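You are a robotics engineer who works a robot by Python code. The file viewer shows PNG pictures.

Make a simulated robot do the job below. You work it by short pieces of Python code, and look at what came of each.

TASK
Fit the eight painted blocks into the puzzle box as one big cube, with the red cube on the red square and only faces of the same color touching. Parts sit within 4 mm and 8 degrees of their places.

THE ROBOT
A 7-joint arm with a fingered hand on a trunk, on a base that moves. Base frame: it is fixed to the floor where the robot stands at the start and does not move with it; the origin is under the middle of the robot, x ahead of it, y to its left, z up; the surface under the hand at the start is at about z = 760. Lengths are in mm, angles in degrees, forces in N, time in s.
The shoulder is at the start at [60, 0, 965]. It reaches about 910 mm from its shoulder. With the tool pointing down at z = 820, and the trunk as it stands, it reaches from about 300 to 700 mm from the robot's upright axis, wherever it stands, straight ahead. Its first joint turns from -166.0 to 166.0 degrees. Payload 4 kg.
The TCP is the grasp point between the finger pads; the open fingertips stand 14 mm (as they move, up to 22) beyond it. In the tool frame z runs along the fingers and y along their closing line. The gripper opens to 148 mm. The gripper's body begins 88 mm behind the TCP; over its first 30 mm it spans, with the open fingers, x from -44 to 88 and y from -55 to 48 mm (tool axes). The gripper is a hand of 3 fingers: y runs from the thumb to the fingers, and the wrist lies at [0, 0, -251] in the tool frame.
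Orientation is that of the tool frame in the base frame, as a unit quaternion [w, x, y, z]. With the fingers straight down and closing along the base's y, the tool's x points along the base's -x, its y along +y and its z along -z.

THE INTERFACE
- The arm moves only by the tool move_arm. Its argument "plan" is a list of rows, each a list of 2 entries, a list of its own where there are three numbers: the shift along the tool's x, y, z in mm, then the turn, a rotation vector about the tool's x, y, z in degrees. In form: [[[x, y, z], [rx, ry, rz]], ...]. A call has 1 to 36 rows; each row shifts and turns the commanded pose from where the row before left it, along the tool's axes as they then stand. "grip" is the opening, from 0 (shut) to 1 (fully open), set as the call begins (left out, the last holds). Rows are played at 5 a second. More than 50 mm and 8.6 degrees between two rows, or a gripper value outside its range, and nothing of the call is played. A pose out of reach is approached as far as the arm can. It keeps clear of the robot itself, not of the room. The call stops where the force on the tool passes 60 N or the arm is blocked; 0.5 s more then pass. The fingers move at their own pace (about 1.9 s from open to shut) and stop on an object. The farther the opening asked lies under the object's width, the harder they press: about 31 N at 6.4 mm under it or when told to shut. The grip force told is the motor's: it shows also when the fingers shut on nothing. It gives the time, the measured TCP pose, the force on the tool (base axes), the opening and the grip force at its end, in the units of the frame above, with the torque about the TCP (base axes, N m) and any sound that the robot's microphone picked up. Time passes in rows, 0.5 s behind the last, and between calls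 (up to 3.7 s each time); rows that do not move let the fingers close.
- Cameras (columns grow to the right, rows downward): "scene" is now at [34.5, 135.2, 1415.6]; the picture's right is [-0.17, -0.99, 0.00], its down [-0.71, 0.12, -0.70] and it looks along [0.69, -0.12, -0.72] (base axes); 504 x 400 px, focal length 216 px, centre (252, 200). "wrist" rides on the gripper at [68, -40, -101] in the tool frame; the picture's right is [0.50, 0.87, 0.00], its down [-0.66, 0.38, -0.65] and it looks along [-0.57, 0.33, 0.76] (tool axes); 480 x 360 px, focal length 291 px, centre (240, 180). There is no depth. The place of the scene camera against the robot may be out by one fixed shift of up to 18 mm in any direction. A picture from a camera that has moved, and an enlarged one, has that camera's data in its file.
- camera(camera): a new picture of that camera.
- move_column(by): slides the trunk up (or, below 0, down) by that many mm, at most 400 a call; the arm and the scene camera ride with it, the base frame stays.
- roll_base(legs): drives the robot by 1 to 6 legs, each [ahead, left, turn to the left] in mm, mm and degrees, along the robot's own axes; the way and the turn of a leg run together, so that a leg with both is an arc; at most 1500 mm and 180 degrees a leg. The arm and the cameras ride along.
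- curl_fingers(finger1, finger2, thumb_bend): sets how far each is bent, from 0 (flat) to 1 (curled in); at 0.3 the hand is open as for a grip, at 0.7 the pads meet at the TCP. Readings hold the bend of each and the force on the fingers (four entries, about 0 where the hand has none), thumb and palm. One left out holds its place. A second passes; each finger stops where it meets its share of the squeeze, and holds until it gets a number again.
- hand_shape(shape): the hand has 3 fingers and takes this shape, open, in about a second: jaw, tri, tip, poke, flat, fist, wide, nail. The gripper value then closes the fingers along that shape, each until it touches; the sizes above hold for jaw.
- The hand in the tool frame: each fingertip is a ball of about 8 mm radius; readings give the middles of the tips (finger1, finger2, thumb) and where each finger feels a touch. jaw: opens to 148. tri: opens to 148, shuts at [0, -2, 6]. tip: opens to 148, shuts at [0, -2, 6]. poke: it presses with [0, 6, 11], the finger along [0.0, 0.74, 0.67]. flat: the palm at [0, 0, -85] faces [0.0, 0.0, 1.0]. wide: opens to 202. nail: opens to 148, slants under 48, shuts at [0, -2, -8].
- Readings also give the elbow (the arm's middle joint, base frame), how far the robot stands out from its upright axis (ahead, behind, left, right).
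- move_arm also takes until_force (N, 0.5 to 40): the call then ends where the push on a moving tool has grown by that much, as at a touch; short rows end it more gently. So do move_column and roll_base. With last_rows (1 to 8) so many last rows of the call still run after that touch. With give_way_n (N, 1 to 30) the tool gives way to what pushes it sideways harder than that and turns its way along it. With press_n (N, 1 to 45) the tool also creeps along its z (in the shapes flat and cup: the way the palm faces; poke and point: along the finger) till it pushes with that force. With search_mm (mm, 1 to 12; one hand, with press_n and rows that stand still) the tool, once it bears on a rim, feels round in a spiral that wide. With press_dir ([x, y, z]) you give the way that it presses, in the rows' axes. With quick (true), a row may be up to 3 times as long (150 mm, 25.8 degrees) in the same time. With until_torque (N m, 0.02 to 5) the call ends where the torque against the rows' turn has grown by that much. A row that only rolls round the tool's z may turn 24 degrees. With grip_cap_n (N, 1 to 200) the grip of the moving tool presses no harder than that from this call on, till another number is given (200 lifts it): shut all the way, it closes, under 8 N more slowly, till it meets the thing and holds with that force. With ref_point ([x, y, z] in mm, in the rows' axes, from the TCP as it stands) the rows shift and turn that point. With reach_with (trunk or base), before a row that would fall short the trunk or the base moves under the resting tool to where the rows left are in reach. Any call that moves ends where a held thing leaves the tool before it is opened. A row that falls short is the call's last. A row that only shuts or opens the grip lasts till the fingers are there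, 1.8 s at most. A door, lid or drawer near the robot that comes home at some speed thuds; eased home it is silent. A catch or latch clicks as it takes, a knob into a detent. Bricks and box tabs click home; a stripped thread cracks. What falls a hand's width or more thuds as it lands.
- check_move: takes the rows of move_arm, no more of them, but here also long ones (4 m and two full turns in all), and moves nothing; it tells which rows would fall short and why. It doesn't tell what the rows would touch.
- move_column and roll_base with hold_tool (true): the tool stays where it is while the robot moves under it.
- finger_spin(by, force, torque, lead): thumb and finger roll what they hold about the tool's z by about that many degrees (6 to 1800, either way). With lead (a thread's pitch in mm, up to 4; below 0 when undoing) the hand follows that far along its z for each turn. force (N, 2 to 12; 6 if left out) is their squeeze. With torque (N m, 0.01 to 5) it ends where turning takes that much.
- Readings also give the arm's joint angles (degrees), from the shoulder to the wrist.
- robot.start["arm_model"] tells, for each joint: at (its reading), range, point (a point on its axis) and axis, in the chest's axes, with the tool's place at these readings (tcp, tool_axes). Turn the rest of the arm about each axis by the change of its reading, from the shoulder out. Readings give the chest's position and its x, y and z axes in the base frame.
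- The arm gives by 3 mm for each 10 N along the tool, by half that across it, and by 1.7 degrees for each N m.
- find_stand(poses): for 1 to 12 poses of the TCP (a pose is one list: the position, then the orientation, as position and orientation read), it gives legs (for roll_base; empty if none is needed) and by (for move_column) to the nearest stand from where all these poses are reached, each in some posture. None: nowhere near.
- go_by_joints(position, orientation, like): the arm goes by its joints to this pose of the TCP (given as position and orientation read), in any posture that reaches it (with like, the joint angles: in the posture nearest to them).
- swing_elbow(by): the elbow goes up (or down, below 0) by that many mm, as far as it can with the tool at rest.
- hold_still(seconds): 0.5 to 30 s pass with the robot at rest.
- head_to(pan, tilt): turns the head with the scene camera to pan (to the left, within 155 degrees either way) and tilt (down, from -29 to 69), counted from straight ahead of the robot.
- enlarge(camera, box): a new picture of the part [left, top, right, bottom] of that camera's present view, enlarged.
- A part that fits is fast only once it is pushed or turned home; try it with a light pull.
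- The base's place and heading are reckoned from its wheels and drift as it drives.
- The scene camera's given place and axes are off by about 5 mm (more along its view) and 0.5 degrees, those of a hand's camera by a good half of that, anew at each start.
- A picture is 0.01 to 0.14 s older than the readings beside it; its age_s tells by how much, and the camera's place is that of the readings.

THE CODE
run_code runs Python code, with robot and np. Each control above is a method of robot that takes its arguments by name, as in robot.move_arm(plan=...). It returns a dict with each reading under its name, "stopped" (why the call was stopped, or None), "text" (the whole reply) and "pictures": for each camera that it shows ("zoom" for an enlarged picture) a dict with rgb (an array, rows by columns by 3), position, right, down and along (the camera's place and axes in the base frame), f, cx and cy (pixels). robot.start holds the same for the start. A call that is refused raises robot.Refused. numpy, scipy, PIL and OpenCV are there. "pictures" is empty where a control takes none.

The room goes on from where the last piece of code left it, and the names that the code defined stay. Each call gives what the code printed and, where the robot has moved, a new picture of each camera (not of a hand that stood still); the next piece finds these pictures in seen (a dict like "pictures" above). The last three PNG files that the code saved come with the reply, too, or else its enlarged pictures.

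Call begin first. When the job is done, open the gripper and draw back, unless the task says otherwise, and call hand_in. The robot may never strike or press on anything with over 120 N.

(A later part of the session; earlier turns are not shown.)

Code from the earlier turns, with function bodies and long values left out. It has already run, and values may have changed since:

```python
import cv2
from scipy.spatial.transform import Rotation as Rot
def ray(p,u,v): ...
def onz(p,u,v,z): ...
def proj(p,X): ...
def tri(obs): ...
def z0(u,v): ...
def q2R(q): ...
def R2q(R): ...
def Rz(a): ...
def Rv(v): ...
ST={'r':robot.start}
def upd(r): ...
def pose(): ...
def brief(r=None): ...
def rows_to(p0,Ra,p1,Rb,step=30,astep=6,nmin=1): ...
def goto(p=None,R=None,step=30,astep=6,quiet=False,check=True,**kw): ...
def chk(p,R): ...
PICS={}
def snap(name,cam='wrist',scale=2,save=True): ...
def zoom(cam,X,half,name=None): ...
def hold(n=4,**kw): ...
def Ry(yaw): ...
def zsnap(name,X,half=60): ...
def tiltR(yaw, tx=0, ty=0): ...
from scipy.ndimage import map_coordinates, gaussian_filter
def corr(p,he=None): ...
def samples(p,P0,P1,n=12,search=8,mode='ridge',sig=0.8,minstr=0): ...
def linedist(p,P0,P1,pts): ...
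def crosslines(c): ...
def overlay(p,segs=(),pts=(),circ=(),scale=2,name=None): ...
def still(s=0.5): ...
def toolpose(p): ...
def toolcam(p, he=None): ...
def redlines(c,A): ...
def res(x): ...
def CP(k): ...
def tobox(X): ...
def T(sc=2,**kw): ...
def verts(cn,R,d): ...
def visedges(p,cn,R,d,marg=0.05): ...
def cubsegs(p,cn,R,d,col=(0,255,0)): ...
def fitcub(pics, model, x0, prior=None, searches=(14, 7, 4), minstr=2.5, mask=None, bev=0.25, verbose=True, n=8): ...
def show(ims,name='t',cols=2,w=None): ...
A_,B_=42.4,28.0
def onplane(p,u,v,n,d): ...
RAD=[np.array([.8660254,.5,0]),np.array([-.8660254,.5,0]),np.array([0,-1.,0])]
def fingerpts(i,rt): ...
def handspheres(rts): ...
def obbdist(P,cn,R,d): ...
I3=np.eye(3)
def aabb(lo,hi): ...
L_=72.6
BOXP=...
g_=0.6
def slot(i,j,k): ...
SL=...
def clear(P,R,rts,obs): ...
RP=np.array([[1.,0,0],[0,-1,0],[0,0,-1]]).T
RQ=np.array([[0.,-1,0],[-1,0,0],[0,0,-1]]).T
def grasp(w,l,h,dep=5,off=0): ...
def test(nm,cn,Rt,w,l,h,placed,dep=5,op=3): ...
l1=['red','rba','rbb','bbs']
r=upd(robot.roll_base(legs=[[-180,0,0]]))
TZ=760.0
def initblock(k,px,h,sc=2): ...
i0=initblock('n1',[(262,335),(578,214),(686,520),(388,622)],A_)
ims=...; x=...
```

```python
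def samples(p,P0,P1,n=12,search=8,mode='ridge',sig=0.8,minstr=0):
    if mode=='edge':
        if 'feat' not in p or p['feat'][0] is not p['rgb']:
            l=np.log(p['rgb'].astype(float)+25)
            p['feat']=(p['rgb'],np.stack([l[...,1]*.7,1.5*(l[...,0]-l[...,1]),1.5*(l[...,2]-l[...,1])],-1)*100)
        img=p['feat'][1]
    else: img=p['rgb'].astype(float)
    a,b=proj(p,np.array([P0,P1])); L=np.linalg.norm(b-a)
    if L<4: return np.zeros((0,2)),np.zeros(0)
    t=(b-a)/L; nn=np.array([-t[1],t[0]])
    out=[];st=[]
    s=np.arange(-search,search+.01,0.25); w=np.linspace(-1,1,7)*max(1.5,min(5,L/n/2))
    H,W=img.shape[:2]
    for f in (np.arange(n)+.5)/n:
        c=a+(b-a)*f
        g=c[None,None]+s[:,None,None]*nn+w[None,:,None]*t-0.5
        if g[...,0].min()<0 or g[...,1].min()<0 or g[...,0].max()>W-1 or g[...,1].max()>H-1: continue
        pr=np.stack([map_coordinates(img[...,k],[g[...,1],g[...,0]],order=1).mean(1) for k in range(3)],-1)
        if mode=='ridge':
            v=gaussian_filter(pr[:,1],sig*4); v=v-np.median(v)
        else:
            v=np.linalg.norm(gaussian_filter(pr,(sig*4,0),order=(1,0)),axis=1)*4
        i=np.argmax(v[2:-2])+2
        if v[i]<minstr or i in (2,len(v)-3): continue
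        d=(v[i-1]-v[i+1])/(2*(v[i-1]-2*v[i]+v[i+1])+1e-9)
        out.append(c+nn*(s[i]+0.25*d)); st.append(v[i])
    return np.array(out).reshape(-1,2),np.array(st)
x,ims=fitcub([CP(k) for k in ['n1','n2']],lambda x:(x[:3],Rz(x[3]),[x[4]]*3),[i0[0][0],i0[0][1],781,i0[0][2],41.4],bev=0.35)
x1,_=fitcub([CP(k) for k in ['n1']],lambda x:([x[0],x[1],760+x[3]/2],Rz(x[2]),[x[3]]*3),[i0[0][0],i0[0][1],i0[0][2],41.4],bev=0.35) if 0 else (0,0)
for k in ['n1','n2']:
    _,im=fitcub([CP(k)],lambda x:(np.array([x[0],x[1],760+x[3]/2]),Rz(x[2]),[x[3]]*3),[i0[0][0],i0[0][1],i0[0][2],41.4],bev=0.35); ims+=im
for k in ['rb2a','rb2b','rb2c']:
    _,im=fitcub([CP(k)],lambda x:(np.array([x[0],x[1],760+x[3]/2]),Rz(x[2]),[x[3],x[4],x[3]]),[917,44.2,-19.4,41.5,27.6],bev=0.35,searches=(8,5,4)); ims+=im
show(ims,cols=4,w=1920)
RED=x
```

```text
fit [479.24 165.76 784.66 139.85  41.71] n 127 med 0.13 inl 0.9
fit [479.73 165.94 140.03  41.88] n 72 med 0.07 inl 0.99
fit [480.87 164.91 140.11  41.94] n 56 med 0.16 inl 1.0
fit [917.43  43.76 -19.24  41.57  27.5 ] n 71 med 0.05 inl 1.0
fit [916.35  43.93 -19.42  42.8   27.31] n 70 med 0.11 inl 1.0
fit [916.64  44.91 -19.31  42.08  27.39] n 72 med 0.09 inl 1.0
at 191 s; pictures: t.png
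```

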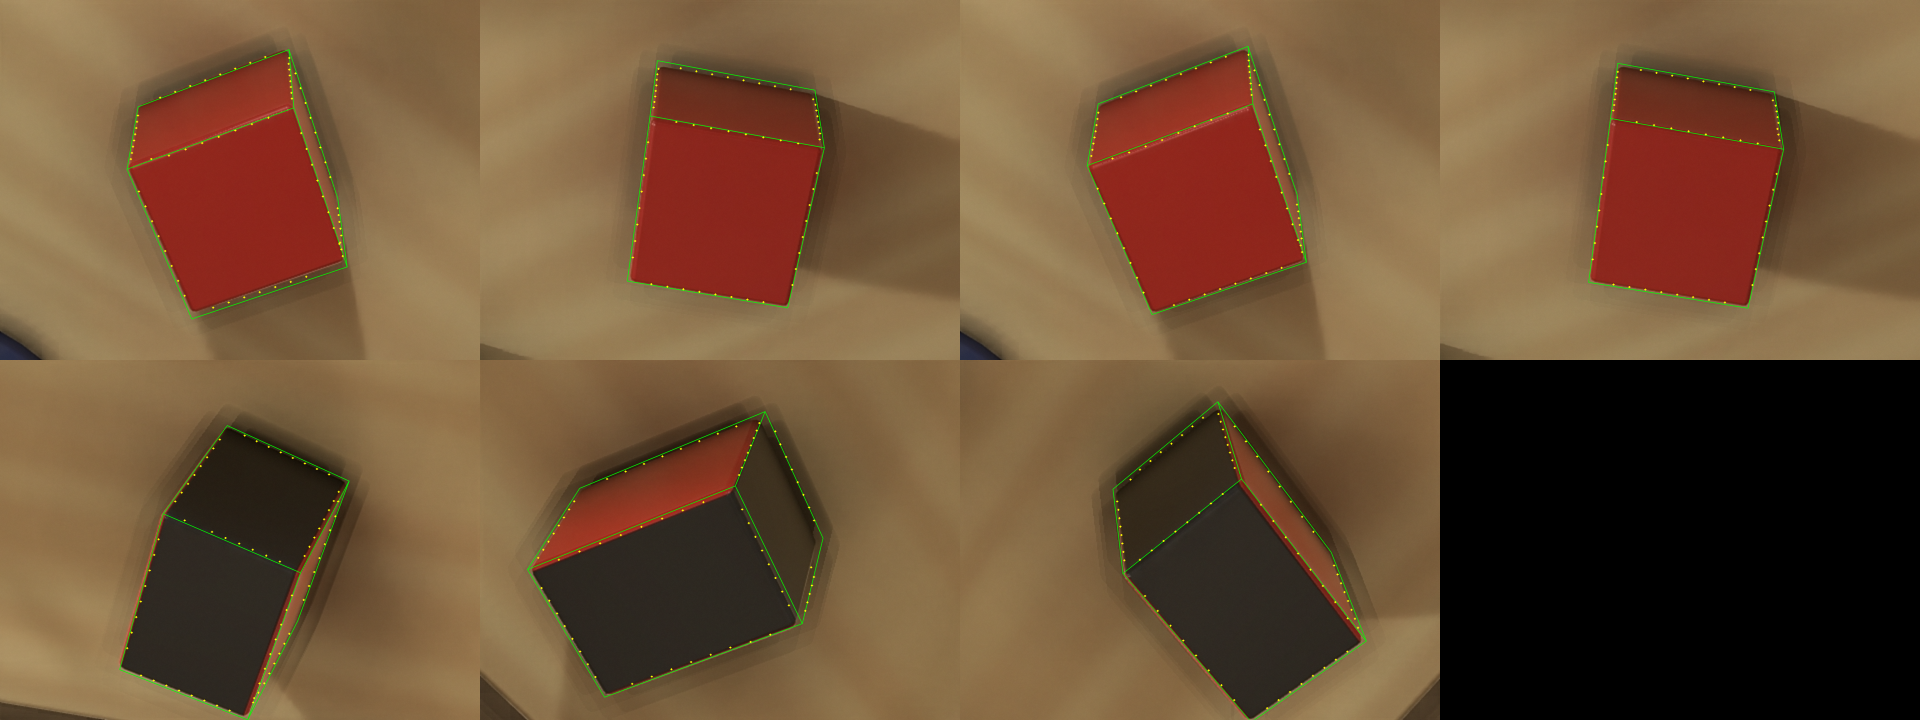

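```python
A_,B_=42.0,27.7
def meas():
    r=still(0.5); P,R=pose()
    p=robot.camera(camera='wrist')['pictures']['wrist']; P2,R2=toolpose(p)
    Rm=R@Rot.from_rotvec(Rot.from_matrix(R.T@R2).as_rotvec()/2).as_matrix()
    return (P+P2)/2,Rm
def rel(d,rv=(0,0,0),step=20,astep=5,tail=0,quiet=True,**kw):
    P,R=pose()
    rows=rows_to(P,R,P+np.array(d,float),Rv(rv)@R,step,astep)+[[[0,0,0],[0,0,0]]]*tail
    r=upd(robot.move_arm(plan=rows,**kw))
    if not quiet or r['stopped']: brief(r)
    return r
def fine(p,R,step=25,tol=0.7,**kw):
    r=goto(p,R,step=step,quiet=True,**kw)
    if r['stopped']: brief(); return r
    for i in range(3):
        P,Rm=meas(); e=np.array(p)-P; ea=np.degrees(Rot.from_matrix(R@Rm.T).as_rotvec())
        if np.linalg.norm(e)<tol and np.linalg.norm(ea)<0.3: break
        if np.linalg.norm(e)>8: print('BIG ERROR',e,ea); break
        rel(e,ea)
    print('fine err',e,ea,'J',ST['r']['joint angles'])
    return ST['r']
fine([480,165.6,850],Ry(-40),grip=0.1)
hold(3)
r=rel([0,0,-25],step=5)
r=rel([0,0,-14],step=1,until_force=2,quiet=False); print(r['text'])
r=still(1); brief()
rel([0,0,25],quiet=False)
```

```text
fine err [-0.78  0.44  1.26] [-0.04  0.07  0.06] J [-21.3, 40.2, 2.0, 111.5, -2.2, 28.7, -25.4]
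t 201.3 stop None p [479.8, 166.1, 809.5] y [ 0.65  0.76 -0.  ] z [-0.01  0.   -1.  ] F [0.3, 0.0, -0.5] gap 14.6 gf 0.1 J [-21.3, 46.0, 1.8, 110.3, -2.6, 24.1, -25.2]
clock: 201.3
position: [479.8, 166.1, 809.5]
orientation: [-0.004, 0.344, 0.939, 0.0]
force: [0.3, 0.0, -0.5]
torque: [-0.01, 0.0, 0.0]
finger_gap: 14.6
grip_force: 0.1
shape: jaw
bend: [0.66, 0.66, 0.66]
finger forces: [0.1, 0.0, 0.0, 0.0, 0.0, 0.1]
fingertips: [[13.7, 6.8, 6.4], [-12.8, 8.1, 6.8], [0.1, -15.9, 6.4]]
joint angles: [-21.3, 46.0, 1.8, 110.3, -2.6, 24.1, -25.2]
elbow: [333.8, 96.8, 1339.0]
joints allow a turn about the tool's z of: [250.0, -200.0]
trunk travel left (down, up): [-569.0, 21.0]
robot x, y, heading: [23.9, 2.7, -0.3]
stands out: [515.0, 305.0, 328.0, 266.0]
chest position: [23.3, 0.2, 1135.2]
chest axes: [[1.0, -0.0031, -0.0001], [0.0031, 1.0, -0.0002], [0.0001, 0.0002, 1.0]]
head pan, tilt: [-5.1, 57.9]
t 202.3 stop None p [479.8, 166.1, 809.6] y [ 0.65  0.76 -0.  ] z [-0.01  0.   -1.  ] F [-0.1, -0.7, 0.0] gap 14.6 gf 0.0 J [-21.3, 45.9, 1.8, 110.4, -2.6, 24.1, -25.2]
t 203.1 stop None p [478.5, 163.9, 837.4] y [ 0.64  0.77 -0.  ] z [-0.  0. -1.] F [-0.3, -0.3, -0.5] gap 14.6 gf 0.0 J [-20.9, 41.8, 2.1, 111.7, -2.6, 26.8, -25.3]
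at 203 s; pictures: scene, wrist
```

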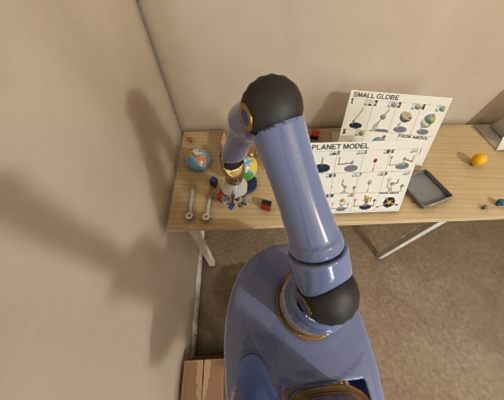

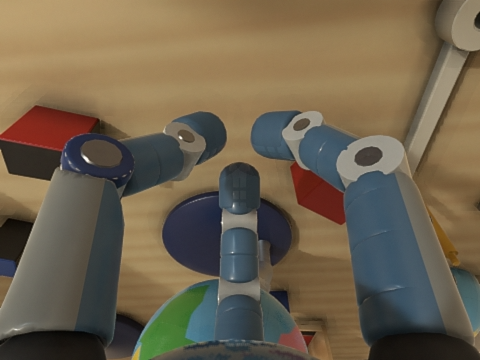

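```python
w=corr(seen['wrist'])
print('red now ~',onz(w,318,190,781),'rb1',onz(w,45,140,790))
print('expected px',proj(w,np.array([[480,165.6,802],[487,42,802]])))
goto([450,170,1000],Ry(-40),step=15); hold(8,grip=1); still(1)
snap('n3f')
robot.enlarge(camera='scene',box=[170,140,300,243])
```

```text
red now ~ [557.11 210.07 781.  ] rb1 [477.54  45.26 790.  ]
expected px [[240.57 122.21]
 [ 39.35 164.95]]
t 206.0 stop None p [451.2, 172.0, 998.3] y [ 0.64  0.77 -0.  ] z [-0.  0. -1.] F [1.0, 0.1, 0.0] gap 14.6 gf 0.0 J [-23.6, 18.5, 1.9, 113.7, -0.5, 47.8, -24.9]
at 210 s; pictures: scene, wrist, n3f.png
```

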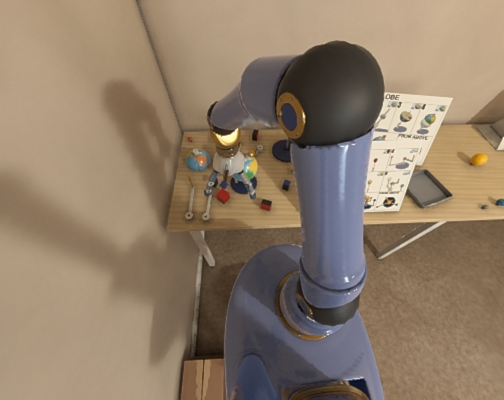

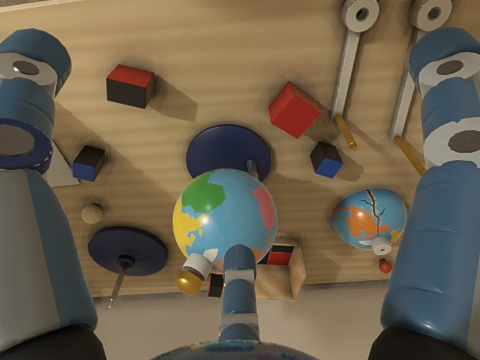

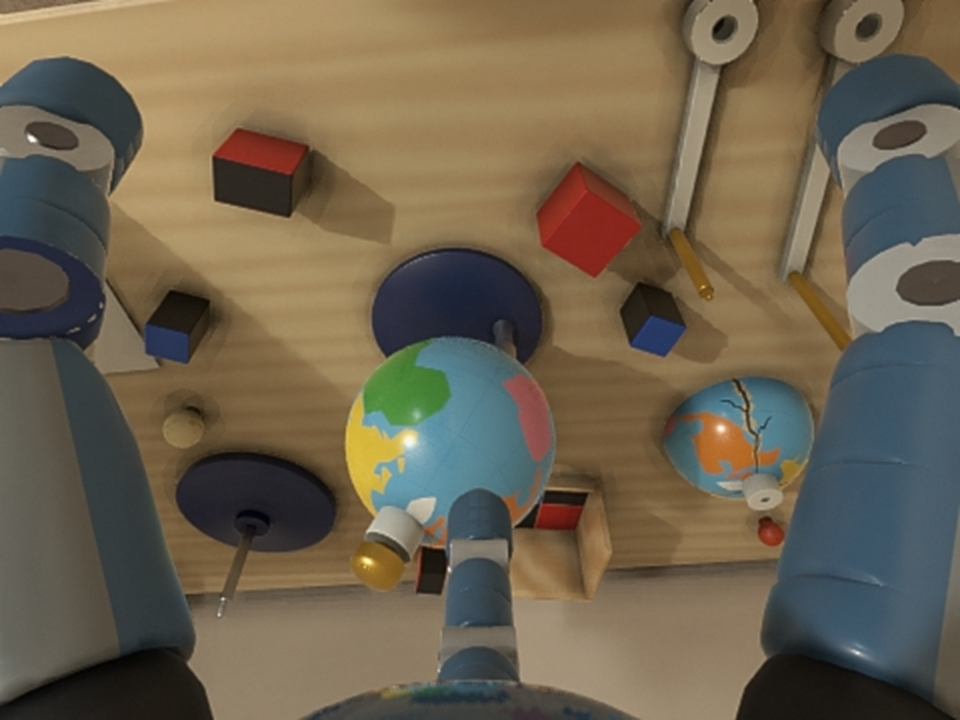

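```python
i0=initblock('n3f',[(582,197),(641,226),(596,277),(541,246)],A_); print(i0)
zsnap('n3',[i0[0][0],i0[0][1],781],50)
def fittable(keys,x0,dims,searches=(14,7,4),z=None):
    z=TZ if z is None else z
    return fitcub([CP(k) for k in keys],lambda x:(np.array([x[0],x[1],z+dims[2]/2]),Rz(x[2]),dims),x0,bev=0.35,searches=searches)
RED,ims=fittable(['n3'],i0[0],[A_]*3); show(ims)
print('bb1',initblock('n3f',[(650,314),(686,325),(665,357),(631,346)],A_))
print('pin',onz(CP('n3f'),674/2,230/2,766),'hub',onz(CP('n3f'),724/2,26/2,778), 'gbase',onz(CP('n3f'),457/2,249/2,768))
def capdist(P,a,b,r):
    a=np.array(a,float);b=np.array(b,float); ab=b-a; t=np.clip((P-a)@ab/max(ab@ab,1e-9),0,1)
    return np.linalg.norm(P-a-t[:,None]*ab,axis=1)-r
def cyldist(P,c,r,z0,z1):
    q=np.stack([np.linalg.norm(P[:,:2]-c,axis=1)-r,np.abs(P[:,2]-(z0+z1)/2)-(z1-z0)/2],1)
    return np.linalg.norm(np.maximum(q,0),axis=1)+np.minimum(q.max(1),0)
bd=np.array([159,0,255.]);bl=np.linalg.norm(bd);bd/=bl
BR=np.stack([bd,[0,1,0],np.cross(bd,[0,1,0])],1)
ENV={'globe':lambda P:capdist(P,[630,124,872],[630,124,872],64),
 'knob':lambda P:capdist(P,[630,124,872],[638,92,943],14),
 'gbase':lambda P:cyldist(P,[616,130],58,760,775),
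 'gstem':lambda P:capdist(P,[618,160,770],[624,150,820],8),
 'pin1':lambda P:capdist(P,[573,277,765],[572,277,839],5),
 'arm1':lambda P:capdist(P,[573,277,766],[455,293,768],9),
 'hub1':lambda P:cyldist(P,[455,293],18,760,780),
 'pin2':lambda P:capdist(P,[614,355,765],[614,355,870],5),
 'half':lambda P:capdist(P,[762,338,760],[762,338,762],66),
 'board1':lambda P:obbdist(P,np.array([520,-300,888]),BR,[bl+6,390,8]),
 'pole':lambda P:capdist(P,[815,-110,760],[815,-110,846],7),
 'pbase':lambda P:cyldist(P,[814,-108],70,760,775),
 'table':lambda P:P[:,2]-760,
 'wall':lambda P:985-P[:,0]}
BLK={'BB1':(np.array([627,261,781.]),Rz(58.6),[B_,B_,A_]),'BB2':(np.array([580,-59,781.]),Rz(57.8),[B_,B_,A_]),'RB1':(np.array([487,42,781.]),Rz(62),[A_,B_,A_]),'RB2':(np.array([917,44.2,781.]),Rz(-19.4),[A_,B_,A_])}
def envclear(P,R,rts,skip=(),lim=25):
    S=handspheres(rts); W=P+S[:,:3]@R.T; out={}
    fs=dict(ENV); fs.update({k:(lambda P,o=o:obbdist(P,*o)) for k,o in BLK.items()})
    for n,f in fs.items():
        if n in skip: continue
        d=f(W)-S[:,3]; i=d.argmin()
        if d[i]<lim: out[n]=(round(float(d[i]),1),int(S[i,4]))
    return out
b,rts=grasp(A_,A_,A_)
for k in range(4):
    yaw=(RED[2]+90*k+180)%360-180; R=Ry(yaw); P=np.array([RED[0],RED[1],781])-R@b
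    print(round(yaw,1),P,envclear(P,R,[42,42,25]),envclear(P+[0,0,40],R,[42,42,25]),envclear(P+[0,0,80],R,[42,42,25]))
```

```text
([np.float64(548.8387538638829), np.float64(219.6206165600851), np.float64(54.13828680609466)], np.float64(39.565960488700426), np.float64(40.014510941636324))
fit [548.44 220.48  46.37] n 72 med 0.15 inl 1.0
bb1 ([np.float64(628.6584208348094), np.float64(260.22288399779075), np.float64(61.01361391783911)], np.float64(26.401906651394587), np.float64(28.20239460658765))
pin [572.97 277.03 766.  ] hub [456.74 293.09 778.  ] gbase [562.08 137.89 768.  ]
46.4 [560.56 208.93 803.  ] {'globe': (-13.5, 2), 'gbase': (18.1, 2), 'gstem': (21.7, 2), 'pin1': (-4.2, 1), 'arm1': (24.1, 1)} {'globe': (-17.7, 2), 'pin1': (7.5, 1)} {'globe': (1.6, 2)}
136.4 [559.99 232.6  803.  ] {'globe': (2.0, 0), 'gbase': (20.7, 0), 'pin1': (6.7, 2), 'arm1': (23.9, 2), 'BB1': (17.7, 2)} {'globe': (0.2, 0), 'pin1': (10.7, 2)} {'globe': (8.8, 0)}
-133.6 [536.32 232.03 803.  ] {'pin1': (18.3, 0), 'BB1': (16.2, 0)} {'pin1': (18.5, 0)} {}
-43.6 [536.88 208.36 803.  ] {'globe': (6.5, 1), 'gbase': (22.0, 1)} {'globe': (4.7, 1)} {'globe': (12.1, 1)}
at 210 s; pictures: t.png
```

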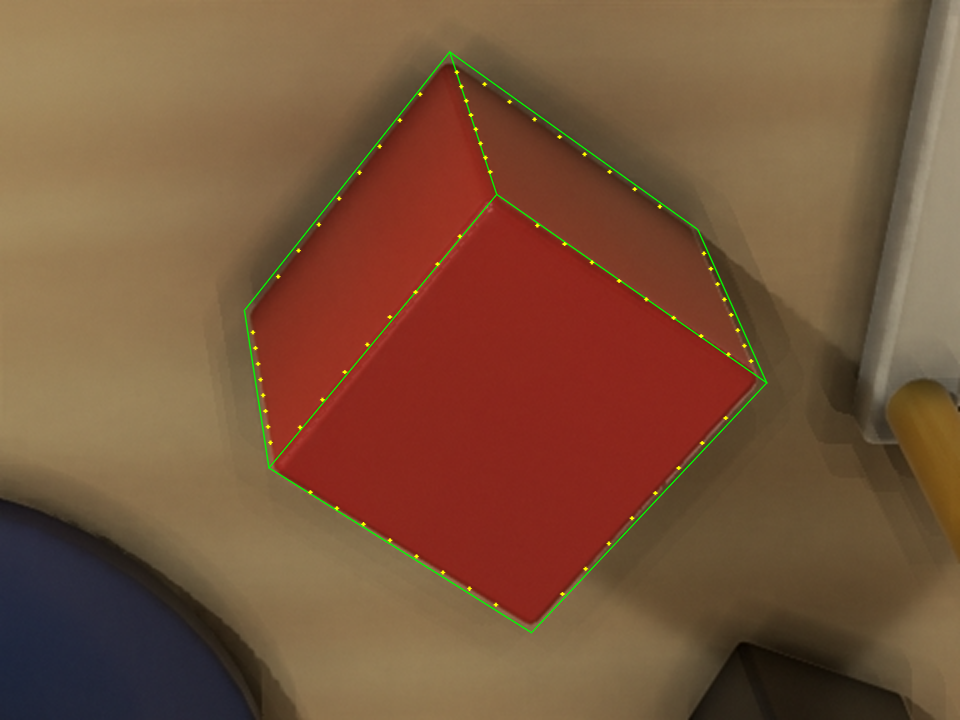

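```python
def fingermask(pics,rts=None,tips=None):
    # drop edge points hidden by the fingers
    def m(pi,q,A,B):
        p=pics[pi]; P,R=p['tool']; S=handspheres(p['rts']); W=P+S[:,:3]@R.T
        ok=np.ones(len(q),bool)
        a,b=proj(p,np.array([A,B]))
        for n,(u,v) in enumerate(q):
            o,d=ray(p,u,v); f=np.clip((np.array([u,v])-a)@(b-a)/((b-a)@(b-a)),0,1); D=np.linalg.norm(A+(B-A)*f-o)
            t=(W-o)@d; dist=np.linalg.norm(W-o-t[:,None]*d,axis=1)
            ok[n]=not np.any((dist<S[:,3]+1.5)&(t<D+5)&(S[:,4]<3))
        return ok
    return m
def currts():
    return [float(np.array(t)@RAD[i]) for i,t in enumerate(ST['r']['fingertips'])]
def look(name,X,half=70):
    still(0.5); z=zsnap(name,X,half); z['tool']=toolpose(z); z['rts']=currts(); return z
def fittable(keys,x0,dims,searches=(14,7,4),z=None):
    z=TZ if z is None else z; pics=[CP(k) for k in keys]
    return fitcub(pics,lambda x:(np.array([x[0],x[1],z+dims[2]/2]),Rz(x[2]),dims),x0,bev=0.35,searches=searches,mask=fingermask(pics) if 'tool' in pics[0] else None)
yaw=RED[2]-180; R=Ry(yaw); P=np.array([RED[0],RED[1],781])-R@b
goto([480,220,1000],R,grip=0.5)
fine(P+[-5,5,90],R)
look('t1',[RED[0],RED[1],785],80)
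x,ims=fittable(['t1'],RED,[A_]*3); show(ims)
```

```text
t 214.0 stop None p [479.5, 219.4, 1000.9] y [ 0.72 -0.69  0.01] z [-0.   -0.01 -1.  ] F [-0.9, -0.6, -0.1] gap 73.9 gf 0.0 J [-41.5, 26.0, -15.3, 102.8, 7.9, 52.5, 66.5]
fine err [ 0.34  0.28 -1.85] [ 0.04 -0.01  0.04] J [-36.8, 44.0, -12.1, 93.3, 12.1, 43.9, 62.9]
fit [547.7  221.    47.61] n 72 med 0.17 inl 1.0
at 219 s; pictures: scene, wrist, t.png
```

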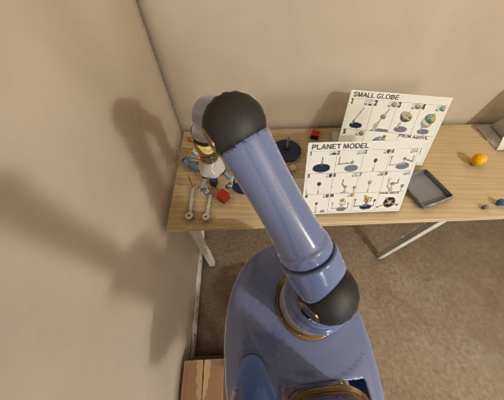

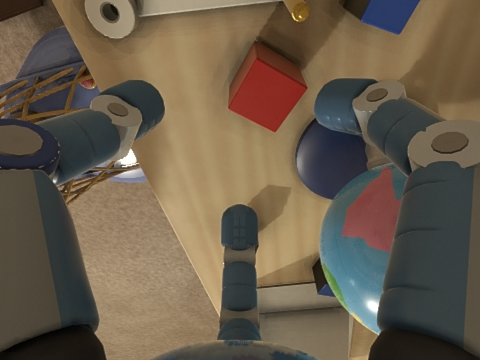

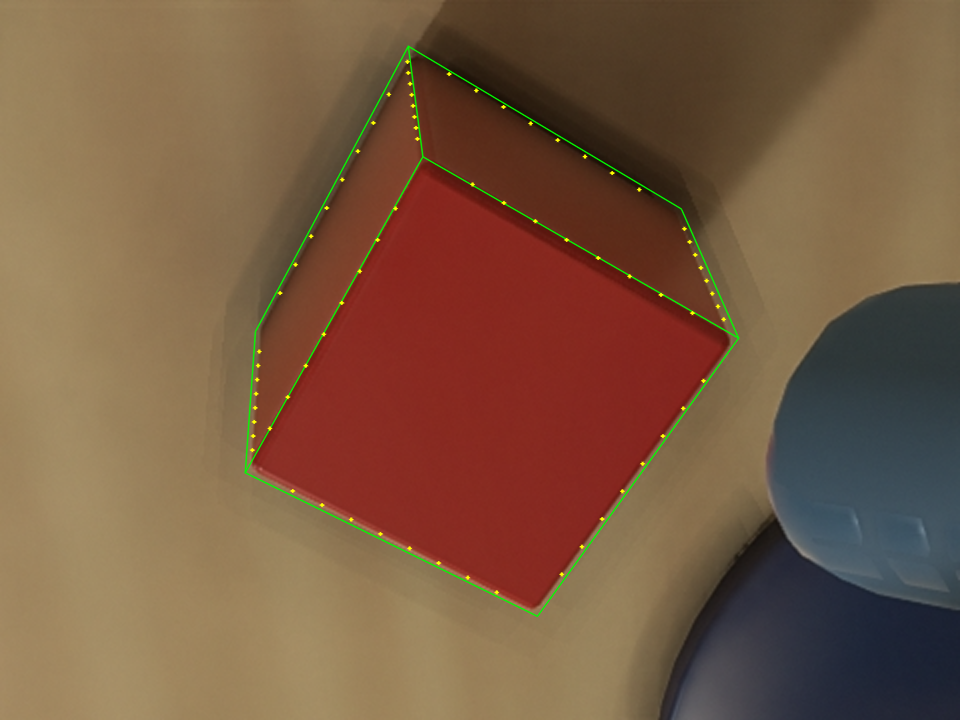

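```python
RED=x
def hand(r=None):
    r=r or ST['r']; print('tips',r['fingertips'],'r',np.round(currts(),1),'bend',r['bend'],'ff',r['finger forces'],'gf',r['grip_force'],'gap',r['finger_gap'])
    for l in r['text'].split('\n'):
        if 'touch' in l.lower(): print('  ',l)
b,rts=grasp(A_,A_,A_,dep=6)
R=Ry(RED[2]-180); P=np.array([RED[0],RED[1],781])-R@b
hold(3,grip=0.46)
fine(P+[0,0,22],R,step=12)
r=rel(P-meas()[0],step=4,until_force=4,quiet=False)
look('t1',[RED[0],RED[1],790],120); print(meas()[0]-P)
x,ims=fittable(['t1'],RED,[A_]*3)
r=hold(10,grip=0,grip_cap_n=8); brief(); hand(); print(r['text'])
look('t2',[RED[0],RED[1],790],120)
x,im2=fittable(['t2'],RED,[A_]*3); show(ims+im2)
```

```text
fine err [-0.79  0.29  0.37] [ 0.17  0.08 -0.02] J [-35.0, 52.1, -10.8, 92.6, 14.8, 36.5, 58.6]
t 226.9 stop None p [535.6, 230.9, 800.8] y [ 0.74 -0.67 -0.  ] z [ 0.  0. -1.] F [-0.7, 0.1, -0.4] gap 68.1 gf 0.0 J [-34.5, 54.9, -10.2, 91.6, 15.2, 34.6, 58.2]
[ 0.7  -1.15  0.32]
fit [547.26 219.32  47.89] n 67 med 0.16 inl 0.87
t 232.3 stop None p [535.6, 231.1, 800.5] y [ 0.74 -0.67 -0.  ] z [ 0.  0. -1.] F [-0.1, -1.1, 1.0] gap 28.3 gf 8.2 J [-34.5, 54.9, -10.2, 91.6, 15.2, 34.6, 58.2]
tips [[26.8, 14.7, 5.2], [-26.1, 15.2, 5.6], [-0.6, -8.7, 3.3]] r [30.6 30.2  8.7] bend [0.58, 0.58, 0.68] ff [7.3, 7.5, 0.0, 0.1, 3.8, 0.1] gf 8.2 gap 28.3
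   touch: [[21.6, 15.4, 4.9], [-21.1, 15.9, 5.5], [0.2, -3.0, 4.5]]
clock: 232.3
position: [535.6, 231.1, 800.5]
orientation: [-0.001, 0.915, 0.404, 0.002]
force: [-0.1, -1.1, 1.0]
mean force: [-0.07, 0.0, -0.02]
torque: [0.02, 0.01, 0.04]
finger_gap: 28.3
grip_force: 8.2
shape: jaw
bend: [0.58, 0.58, 0.68]
finger forces: [7.3, 7.5, 0.0, 0.1, 3.8, 0.1]
fingertips: [[26.8, 14.7, 5.2], [-26.1, 15.2, 5.6], [-0.6, -8.7, 3.3]]
touch: [[21.6, 15.4, 4.9], [-21.1, 15.9, 5.5], [0.2, -3.0, 4.5]]
joint angles: [-34.5, 54.9, -10.2, 91.6, 15.2, 34.6, 58.2]
elbow: [333.1, 161.6, 1302.0]
joints allow a turn about the tool's z of: [140.0, -280.0]
trunk travel left (down, up): [-569.0, 21.0]
robot x, y, heading: [23.9, 2.7, -0.3]
stands out: [579.0, 305.0, 340.0, 266.0]
chest position: [24.2, 0.2, 1134.7]
chest axes: [[1.0, -0.0031, -0.0001], [0.0031, 1.0, -0.0002], [0.0001, 0.0002, 1.0]]
head pan, tilt: [-5.1, 57.9]
fit [549.54 218.19  49.58] n 37 med 0.28 inl 0.57
at 233 s; pictures: scene, wrist, t.png
```

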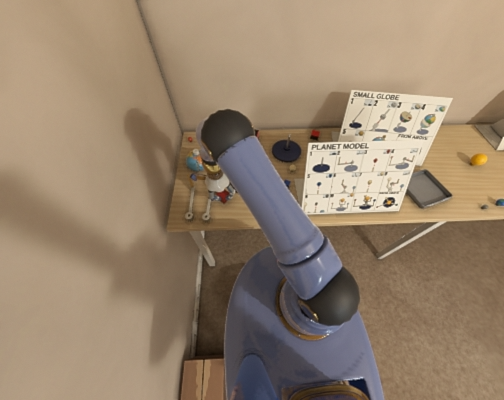

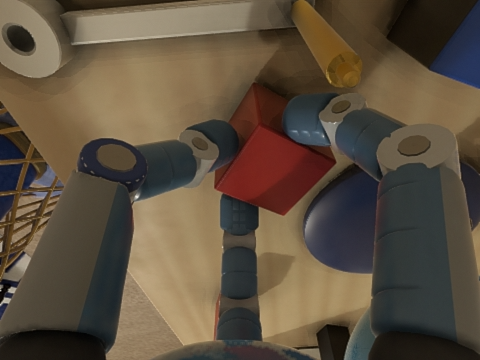

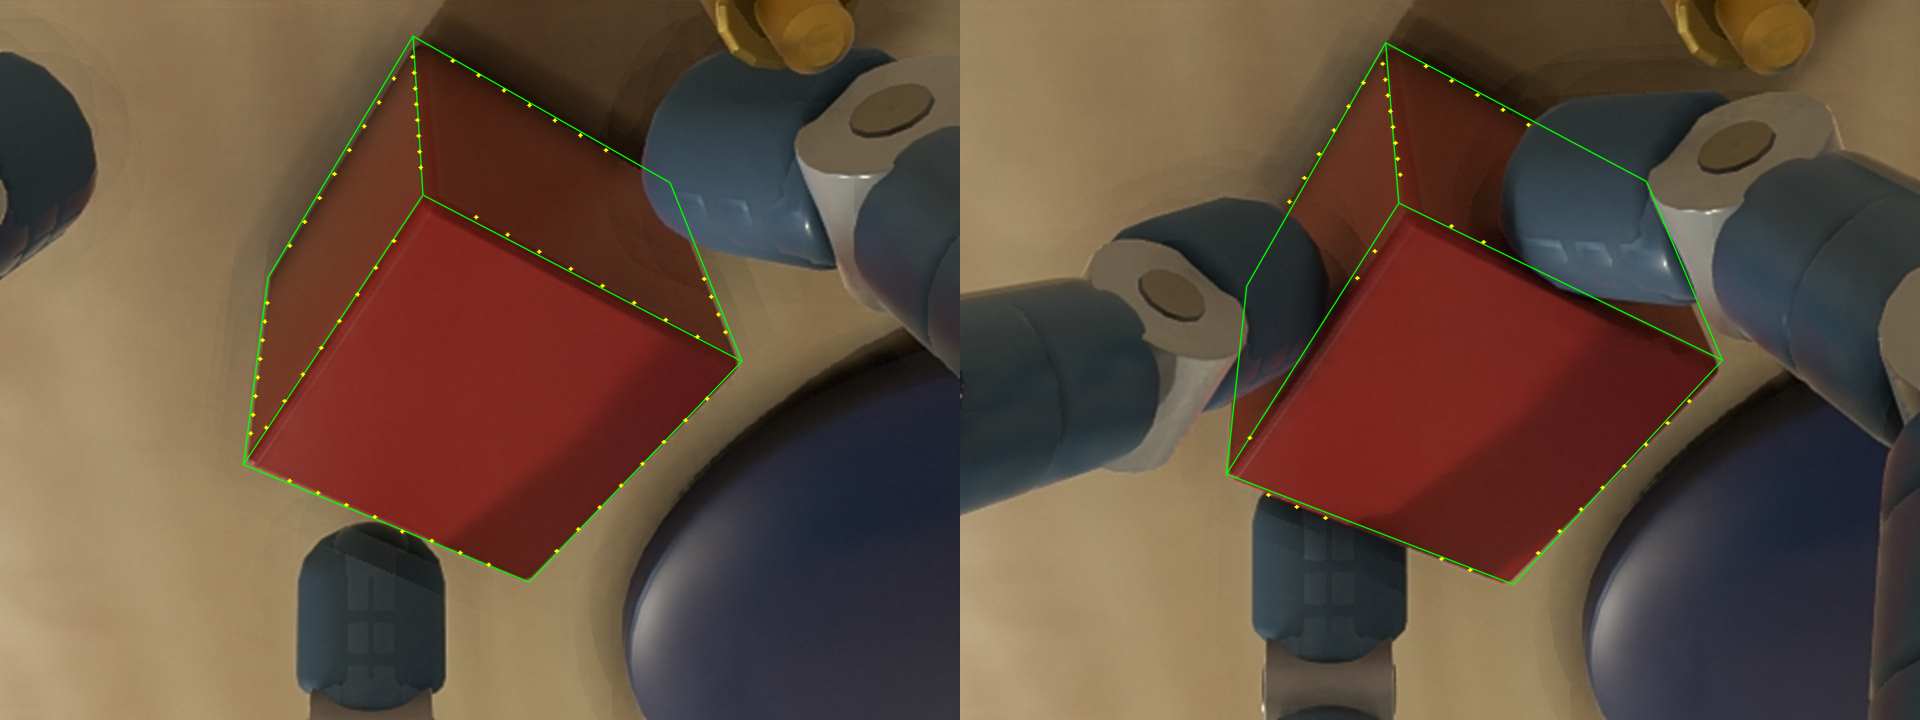

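```python
rel([0,0,30],step=6,quiet=False); hand()
goto([480,220,900],step=15)
def inhand(name,b0,dims,R0_=I3,half=125,searches=(16,8,4),prior=(3,3,3,4,4,4)):
    still(.5); p=robot.camera(camera='wrist')['pictures']['wrist']
    u,v=proj(toolcam(p),b0)[0]; hh=half*.75; u=min(max(u,half),480-half); v=min(max(v,hh),360-hh)
    z=robot.enlarge(camera='wrist',box=[int(u-half),int(v-hh),int(u+half),int(v+hh)])['pictures']['zoom']
    z['tool']=toolpose(z); z['rts']=currts(); PICS[name]=z
    return refit_inhand(name,b0,dims,R0_,searches,prior)
def refit_inhand(name,b0,dims,R0_=I3,searches=(16,8,4),prior=(3,3,3,4,4,4)):
    t=toolcam(PICS[name]); t['tool']=(np.zeros(3),I3)
    x,ims=fitcub([t],lambda x:(x[:3],Rv(x[3:])@R0_,dims),[*b0,0,0,0],prior=prior,bev=.35,mask=fingermask([t]),searches=searches,n=12)
    return x,ims
H,ims=inhand('h',[0,18,21],[A_]*3); show(ims); hand()
```

```text
t 234.5 stop None p [535.8, 232.0, 831.4] y [ 0.74 -0.67 -0.  ] z [ 0.  0. -1.] F [0.1, -0.2, -1.4] gap 27.7 gf 7.9 J [-35.0, 51.3, -11.0, 92.4, 14.6, 37.5, 58.6]
tips [[26.8, 14.7, 5.2], [-26.1, 15.2, 5.6], [0.5, -8.9, 4.9]] r [30.6 30.2  8.9] bend [0.58, 0.58, 0.68] ff [7.9, 7.9, 0.0, 0.0, 2.4, 0.1] gf 7.9 gap 27.7
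   touch: [[21.1, 15.2, 5.0], [-20.7, 14.1, 5.2], [-0.3, -2.5, 5.0]]
t 236.2 stop None p [480.3, 220.3, 900.4] y [ 0.74 -0.67 -0.  ] z [ 0.    0.01 -1.  ] F [-1.2, 0.0, -0.3] gap 28.0 gf 8.1 J [-39.3, 36.4, -12.9, 107.0, 12.9, 37.7, 60.7]
fit [-0.36 18.01 21.12  0.37 -0.77 -0.59] n 68 med 0.11 inl 0.94
tips [[26.8, 14.7, 5.2], [-26.1, 15.2, 5.6], [0.5, -8.9, 4.9]] r [30.6 30.2  8.9] bend [0.58, 0.58, 0.68] ff [8.3, 8.4, 0.0, 0.1, 1.7, 0.0] gf 8.2 gap 27.1
   touch: [[20.5, 14.5, 4.9], [-20.7, 15.5, 5.4], [0.0, -3.4, 4.6]]
at 237 s; pictures: scene, wrist, t.png
```

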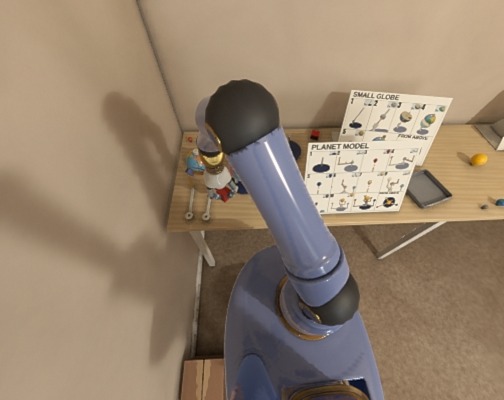

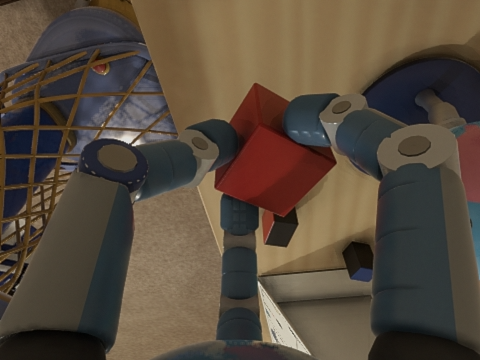

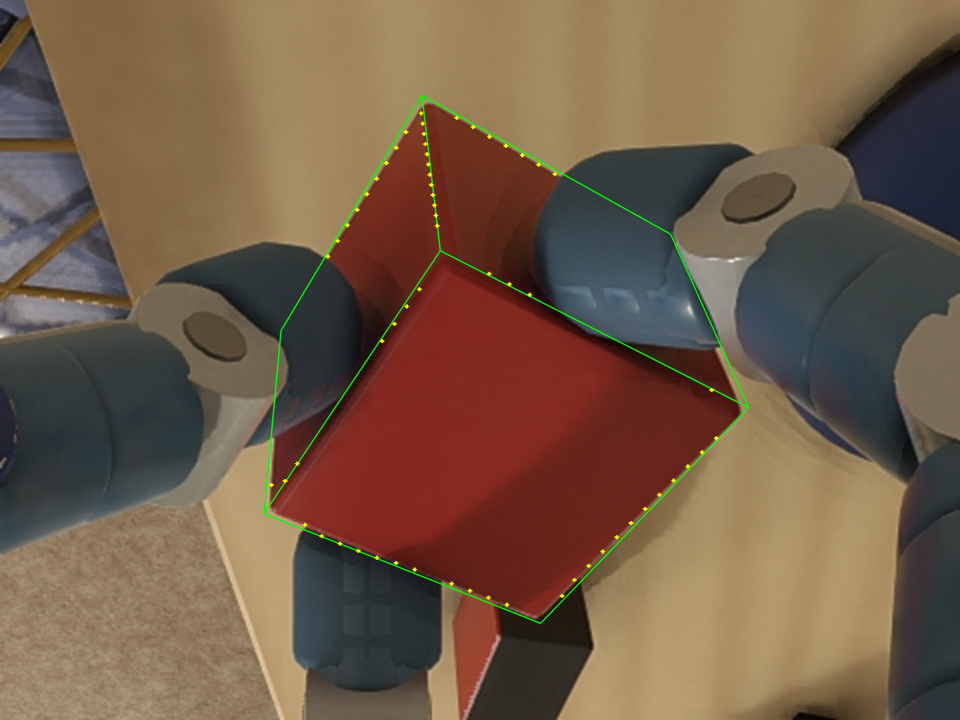

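```python
def blockpose(P,R,H): return P+R@H[:3],R@Rv(H[3:])
def toolfor(cn,Rb,H):
    R=Rb@Rv(H[3:]).T; return cn-R@H[:3],R
Rbox=Rz(165.2); Rt=Rv([0,14,0]); org=np.array([485,170,760.])
cn=org+Rbox@(np.array([21,0,0])+Rt@np.array([-21,0,21]))
P,R=toolfor(cn,Rbox@Rt@RP,H); print(P,envclear(P,R,[36,36,20]))
goto([470,180,900],Ry(-14.8))
fine(P+[0,0,12],R,step=15)
H,ims=inhand('h',H[:3],[A_]*3)
P0,R0m=meas(); cb,Rb=blockpose(P0,R0m,H); print('lowest',verts(cb,Rb,[A_]*3)[:,2].min())
rel([0,0,-7],step=3)
r=rel([0,0,-9],step=1,until_force=1.5,quiet=False); hand()
P0,R0m=meas(); brief()
H2,im2=inhand('h',H[:3],[A_]*3)
cb,Rb=blockpose(P0,R0m,H2); print('lowest',np.sort(verts(cb,Rb,[A_]*3)[:,2])[:2])
show(ims+im2)
```

```text
[469.69 155.28 805.78] {'table': (25.0, 0)}
t 241.1 stop None p [469.8, 179.0, 901.4] y [0.25 0.97 0.  ] z [-0.  0. -1.] F [0.5, -0.8, -0.3] gap 27.6 gf 8.3 J [-11.6, 33.8, 16.4, 112.8, -15.3, 35.7, -37.4]
fine err [-0.01 -0.62  0.96] [0.21 0.05 0.04] J [-35.5, 41.5, -9.1, 123.5, -28.7, 6.4, -17.4]
fit [-0.37 18.01 21.43  1.49 -1.79  1.41] n 70 med 0.12 inl 0.96
lowest 770.8698145999825
t 250.1 stop stopped in row 8: the force on the tool changed by as much as was asked; the commanded pose now lies on the row's line, as far along as the tool got p [467.6, 156.4, 803.6] y [0.27 0.96 0.01] z [ 0.23 -0.05 -0.97] F [0.5, 0.3, 2.2] gap 28.0 gf 8.1 J [-36.4, 43.9, -10.0, 122.9, -28.5, 4.5, -16.9]
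tips [[26.2, 13.8, 4.3], [-26.1, 15.2, 5.6], [0.1, -10.4, 4.3]] r [29.6 30.2 10.4] bend [0.58, 0.58, 0.68] ff [8.4, 8.3, 0.1, 0.1, 1.2, 0.0] gf 8.1 gap 28.0
   touch: [[21.2, 14.4, 4.6], [-22.0, 14.6, 5.1], [0.6, -3.2, 4.7]]
t 250.6 stop None p [467.6, 156.4, 803.6] y [0.27 0.96 0.  ] z [ 0.22 -0.06 -0.97] F [-0.3, 0.0, 0.9] gap 28.0 gf 7.9 J [-36.4, 43.9, -10.0, 122.9, -28.5, 4.5, -16.9]
fit [-0.17 18.07 20.92 -0.53 -0.25 -1.27] n 69 med 0.1 inl 1.0
lowest [757.72 758.08]
at 251 s; pictures: scene, wrist, t.png
```

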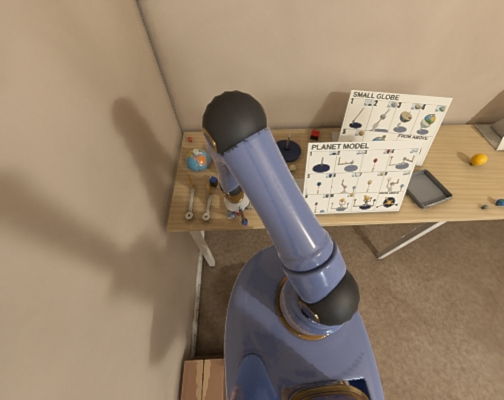

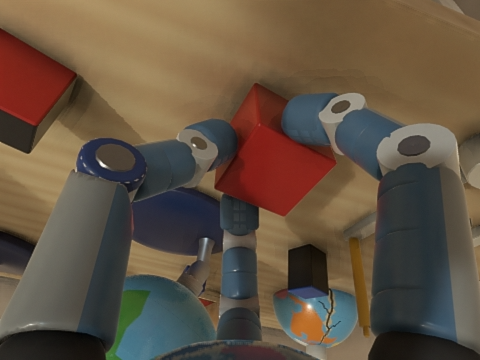

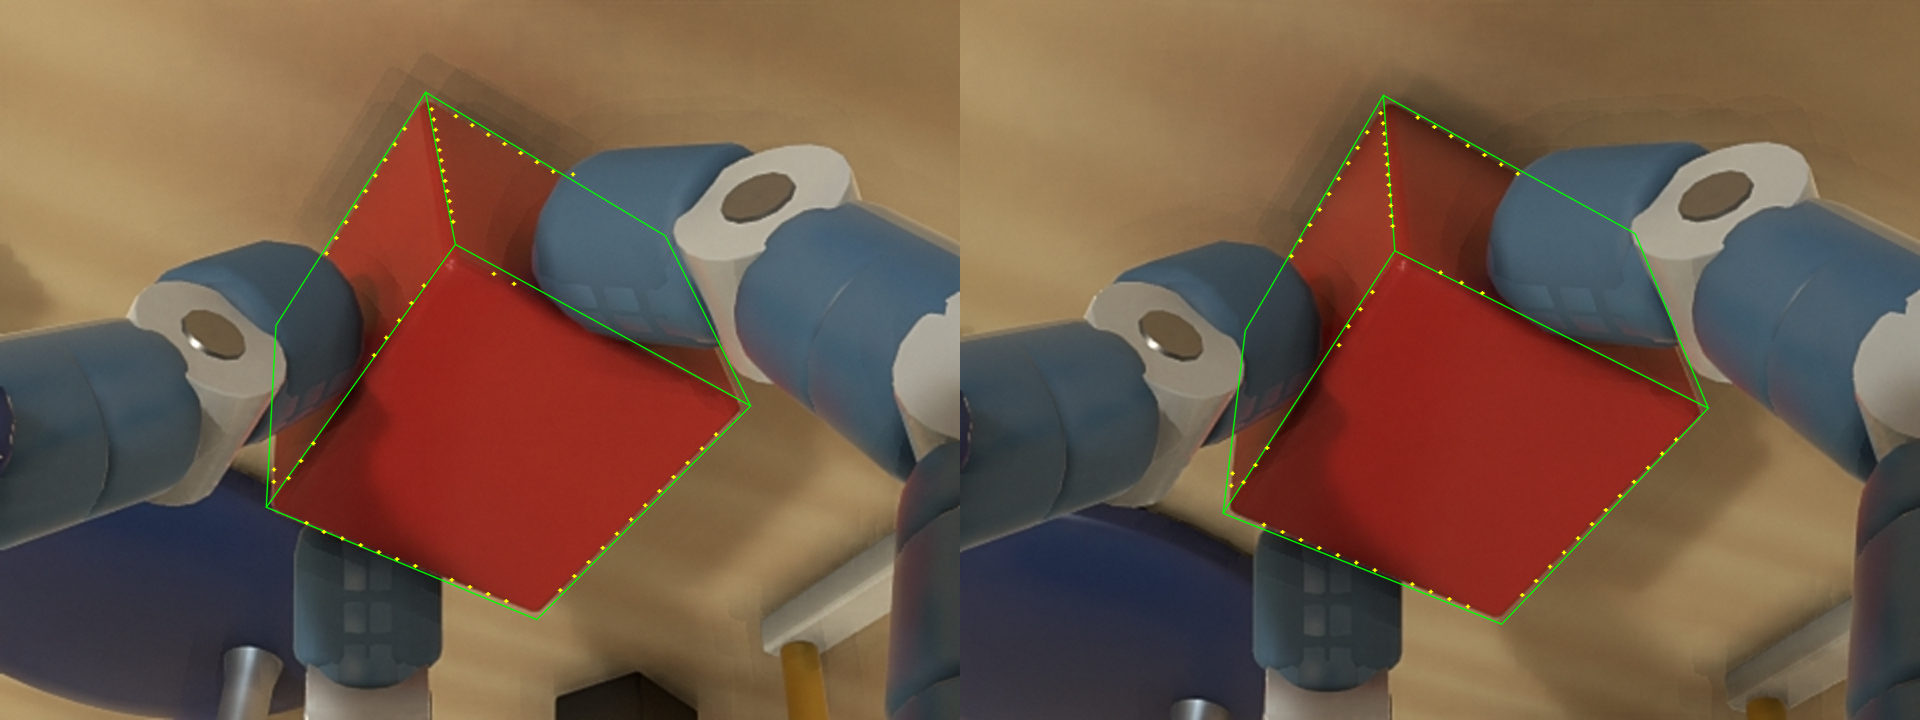

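```python
P0,R0m=meas(); cb,Rb=blockpose(P0,R0m,H2); V=verts(cb,Rb,[A_]*3); piv=V[np.argsort(V[:,2])[:2]].mean(0)
print('expected centre',piv+Rbox@np.array([-21,0,0]))
r=upd(robot.curl_fingers(finger1=0.545,finger2=0.545,thumb_bend=0.65)); brief(); hand()
p1=snap('t1',save=False)
rel([0,0,14],step=2); rel([0,0,40],step=10,quiet=False)
TZ=759.0
e=piv+Rbox@np.array([-21,0,0])
goto(pose()[0]+[0,0,40],Ry(-14.8),grip=0.6)
look('t2',[e[0],e[1],785],80)
x,ims=fittable(['t2'],[e[0],e[1],165.2],[A_]*3); show([cv2.resize(p1['rgb'],None,fx=2,fy=2)]+ims)
```

```text
expected centre [483.03 171.05 757.9 ]
t 252.5 stop None p [467.8, 156.3, 803.3] y [0.27 0.96 0.01] z [ 0.22 -0.05 -0.97] F [-0.3, -0.7, 0.1] gap 31.4 gf 0.2 J [-36.5, 44.0, -10.1, 122.9, -28.5, 4.5, -16.8]
tips [[32.6, 18.2, 4.9], [-32.7, 19.0, 5.0], [0.1, -16.1, 5.1]] r [37.3 37.8 16.1] bend [0.55, 0.54, 0.65] ff [0.0, 0.1, 0.0, 0.1, 0.1, 0.0] gf 0.2 gap 31.4
t 255.4 stop None p [468.0, 153.0, 857.1] y [0.27 0.96 0.01] z [ 0.22 -0.05 -0.97] F [-0.1, 0.4, -0.8] gap 33.7 gf 0.1 J [-32.0, 34.6, -5.4, 124.8, -28.3, 12.1, -19.7]
t 256.6 stop None p [469.9, 154.7, 898.2] y [0.25 0.97 0.  ] z [-0.  0. -1.] F [-0.2, -0.1, 0.9] gap 88.6 gf 0.1 J [-8.1, 33.0, 16.9, 115.1, -16.1, 34.2, -39.8]
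fit [482.72 172.26 166.07] n 72 med 0.12 inl 0.99
at 257 s; pictures: scene, wrist, t.png
```

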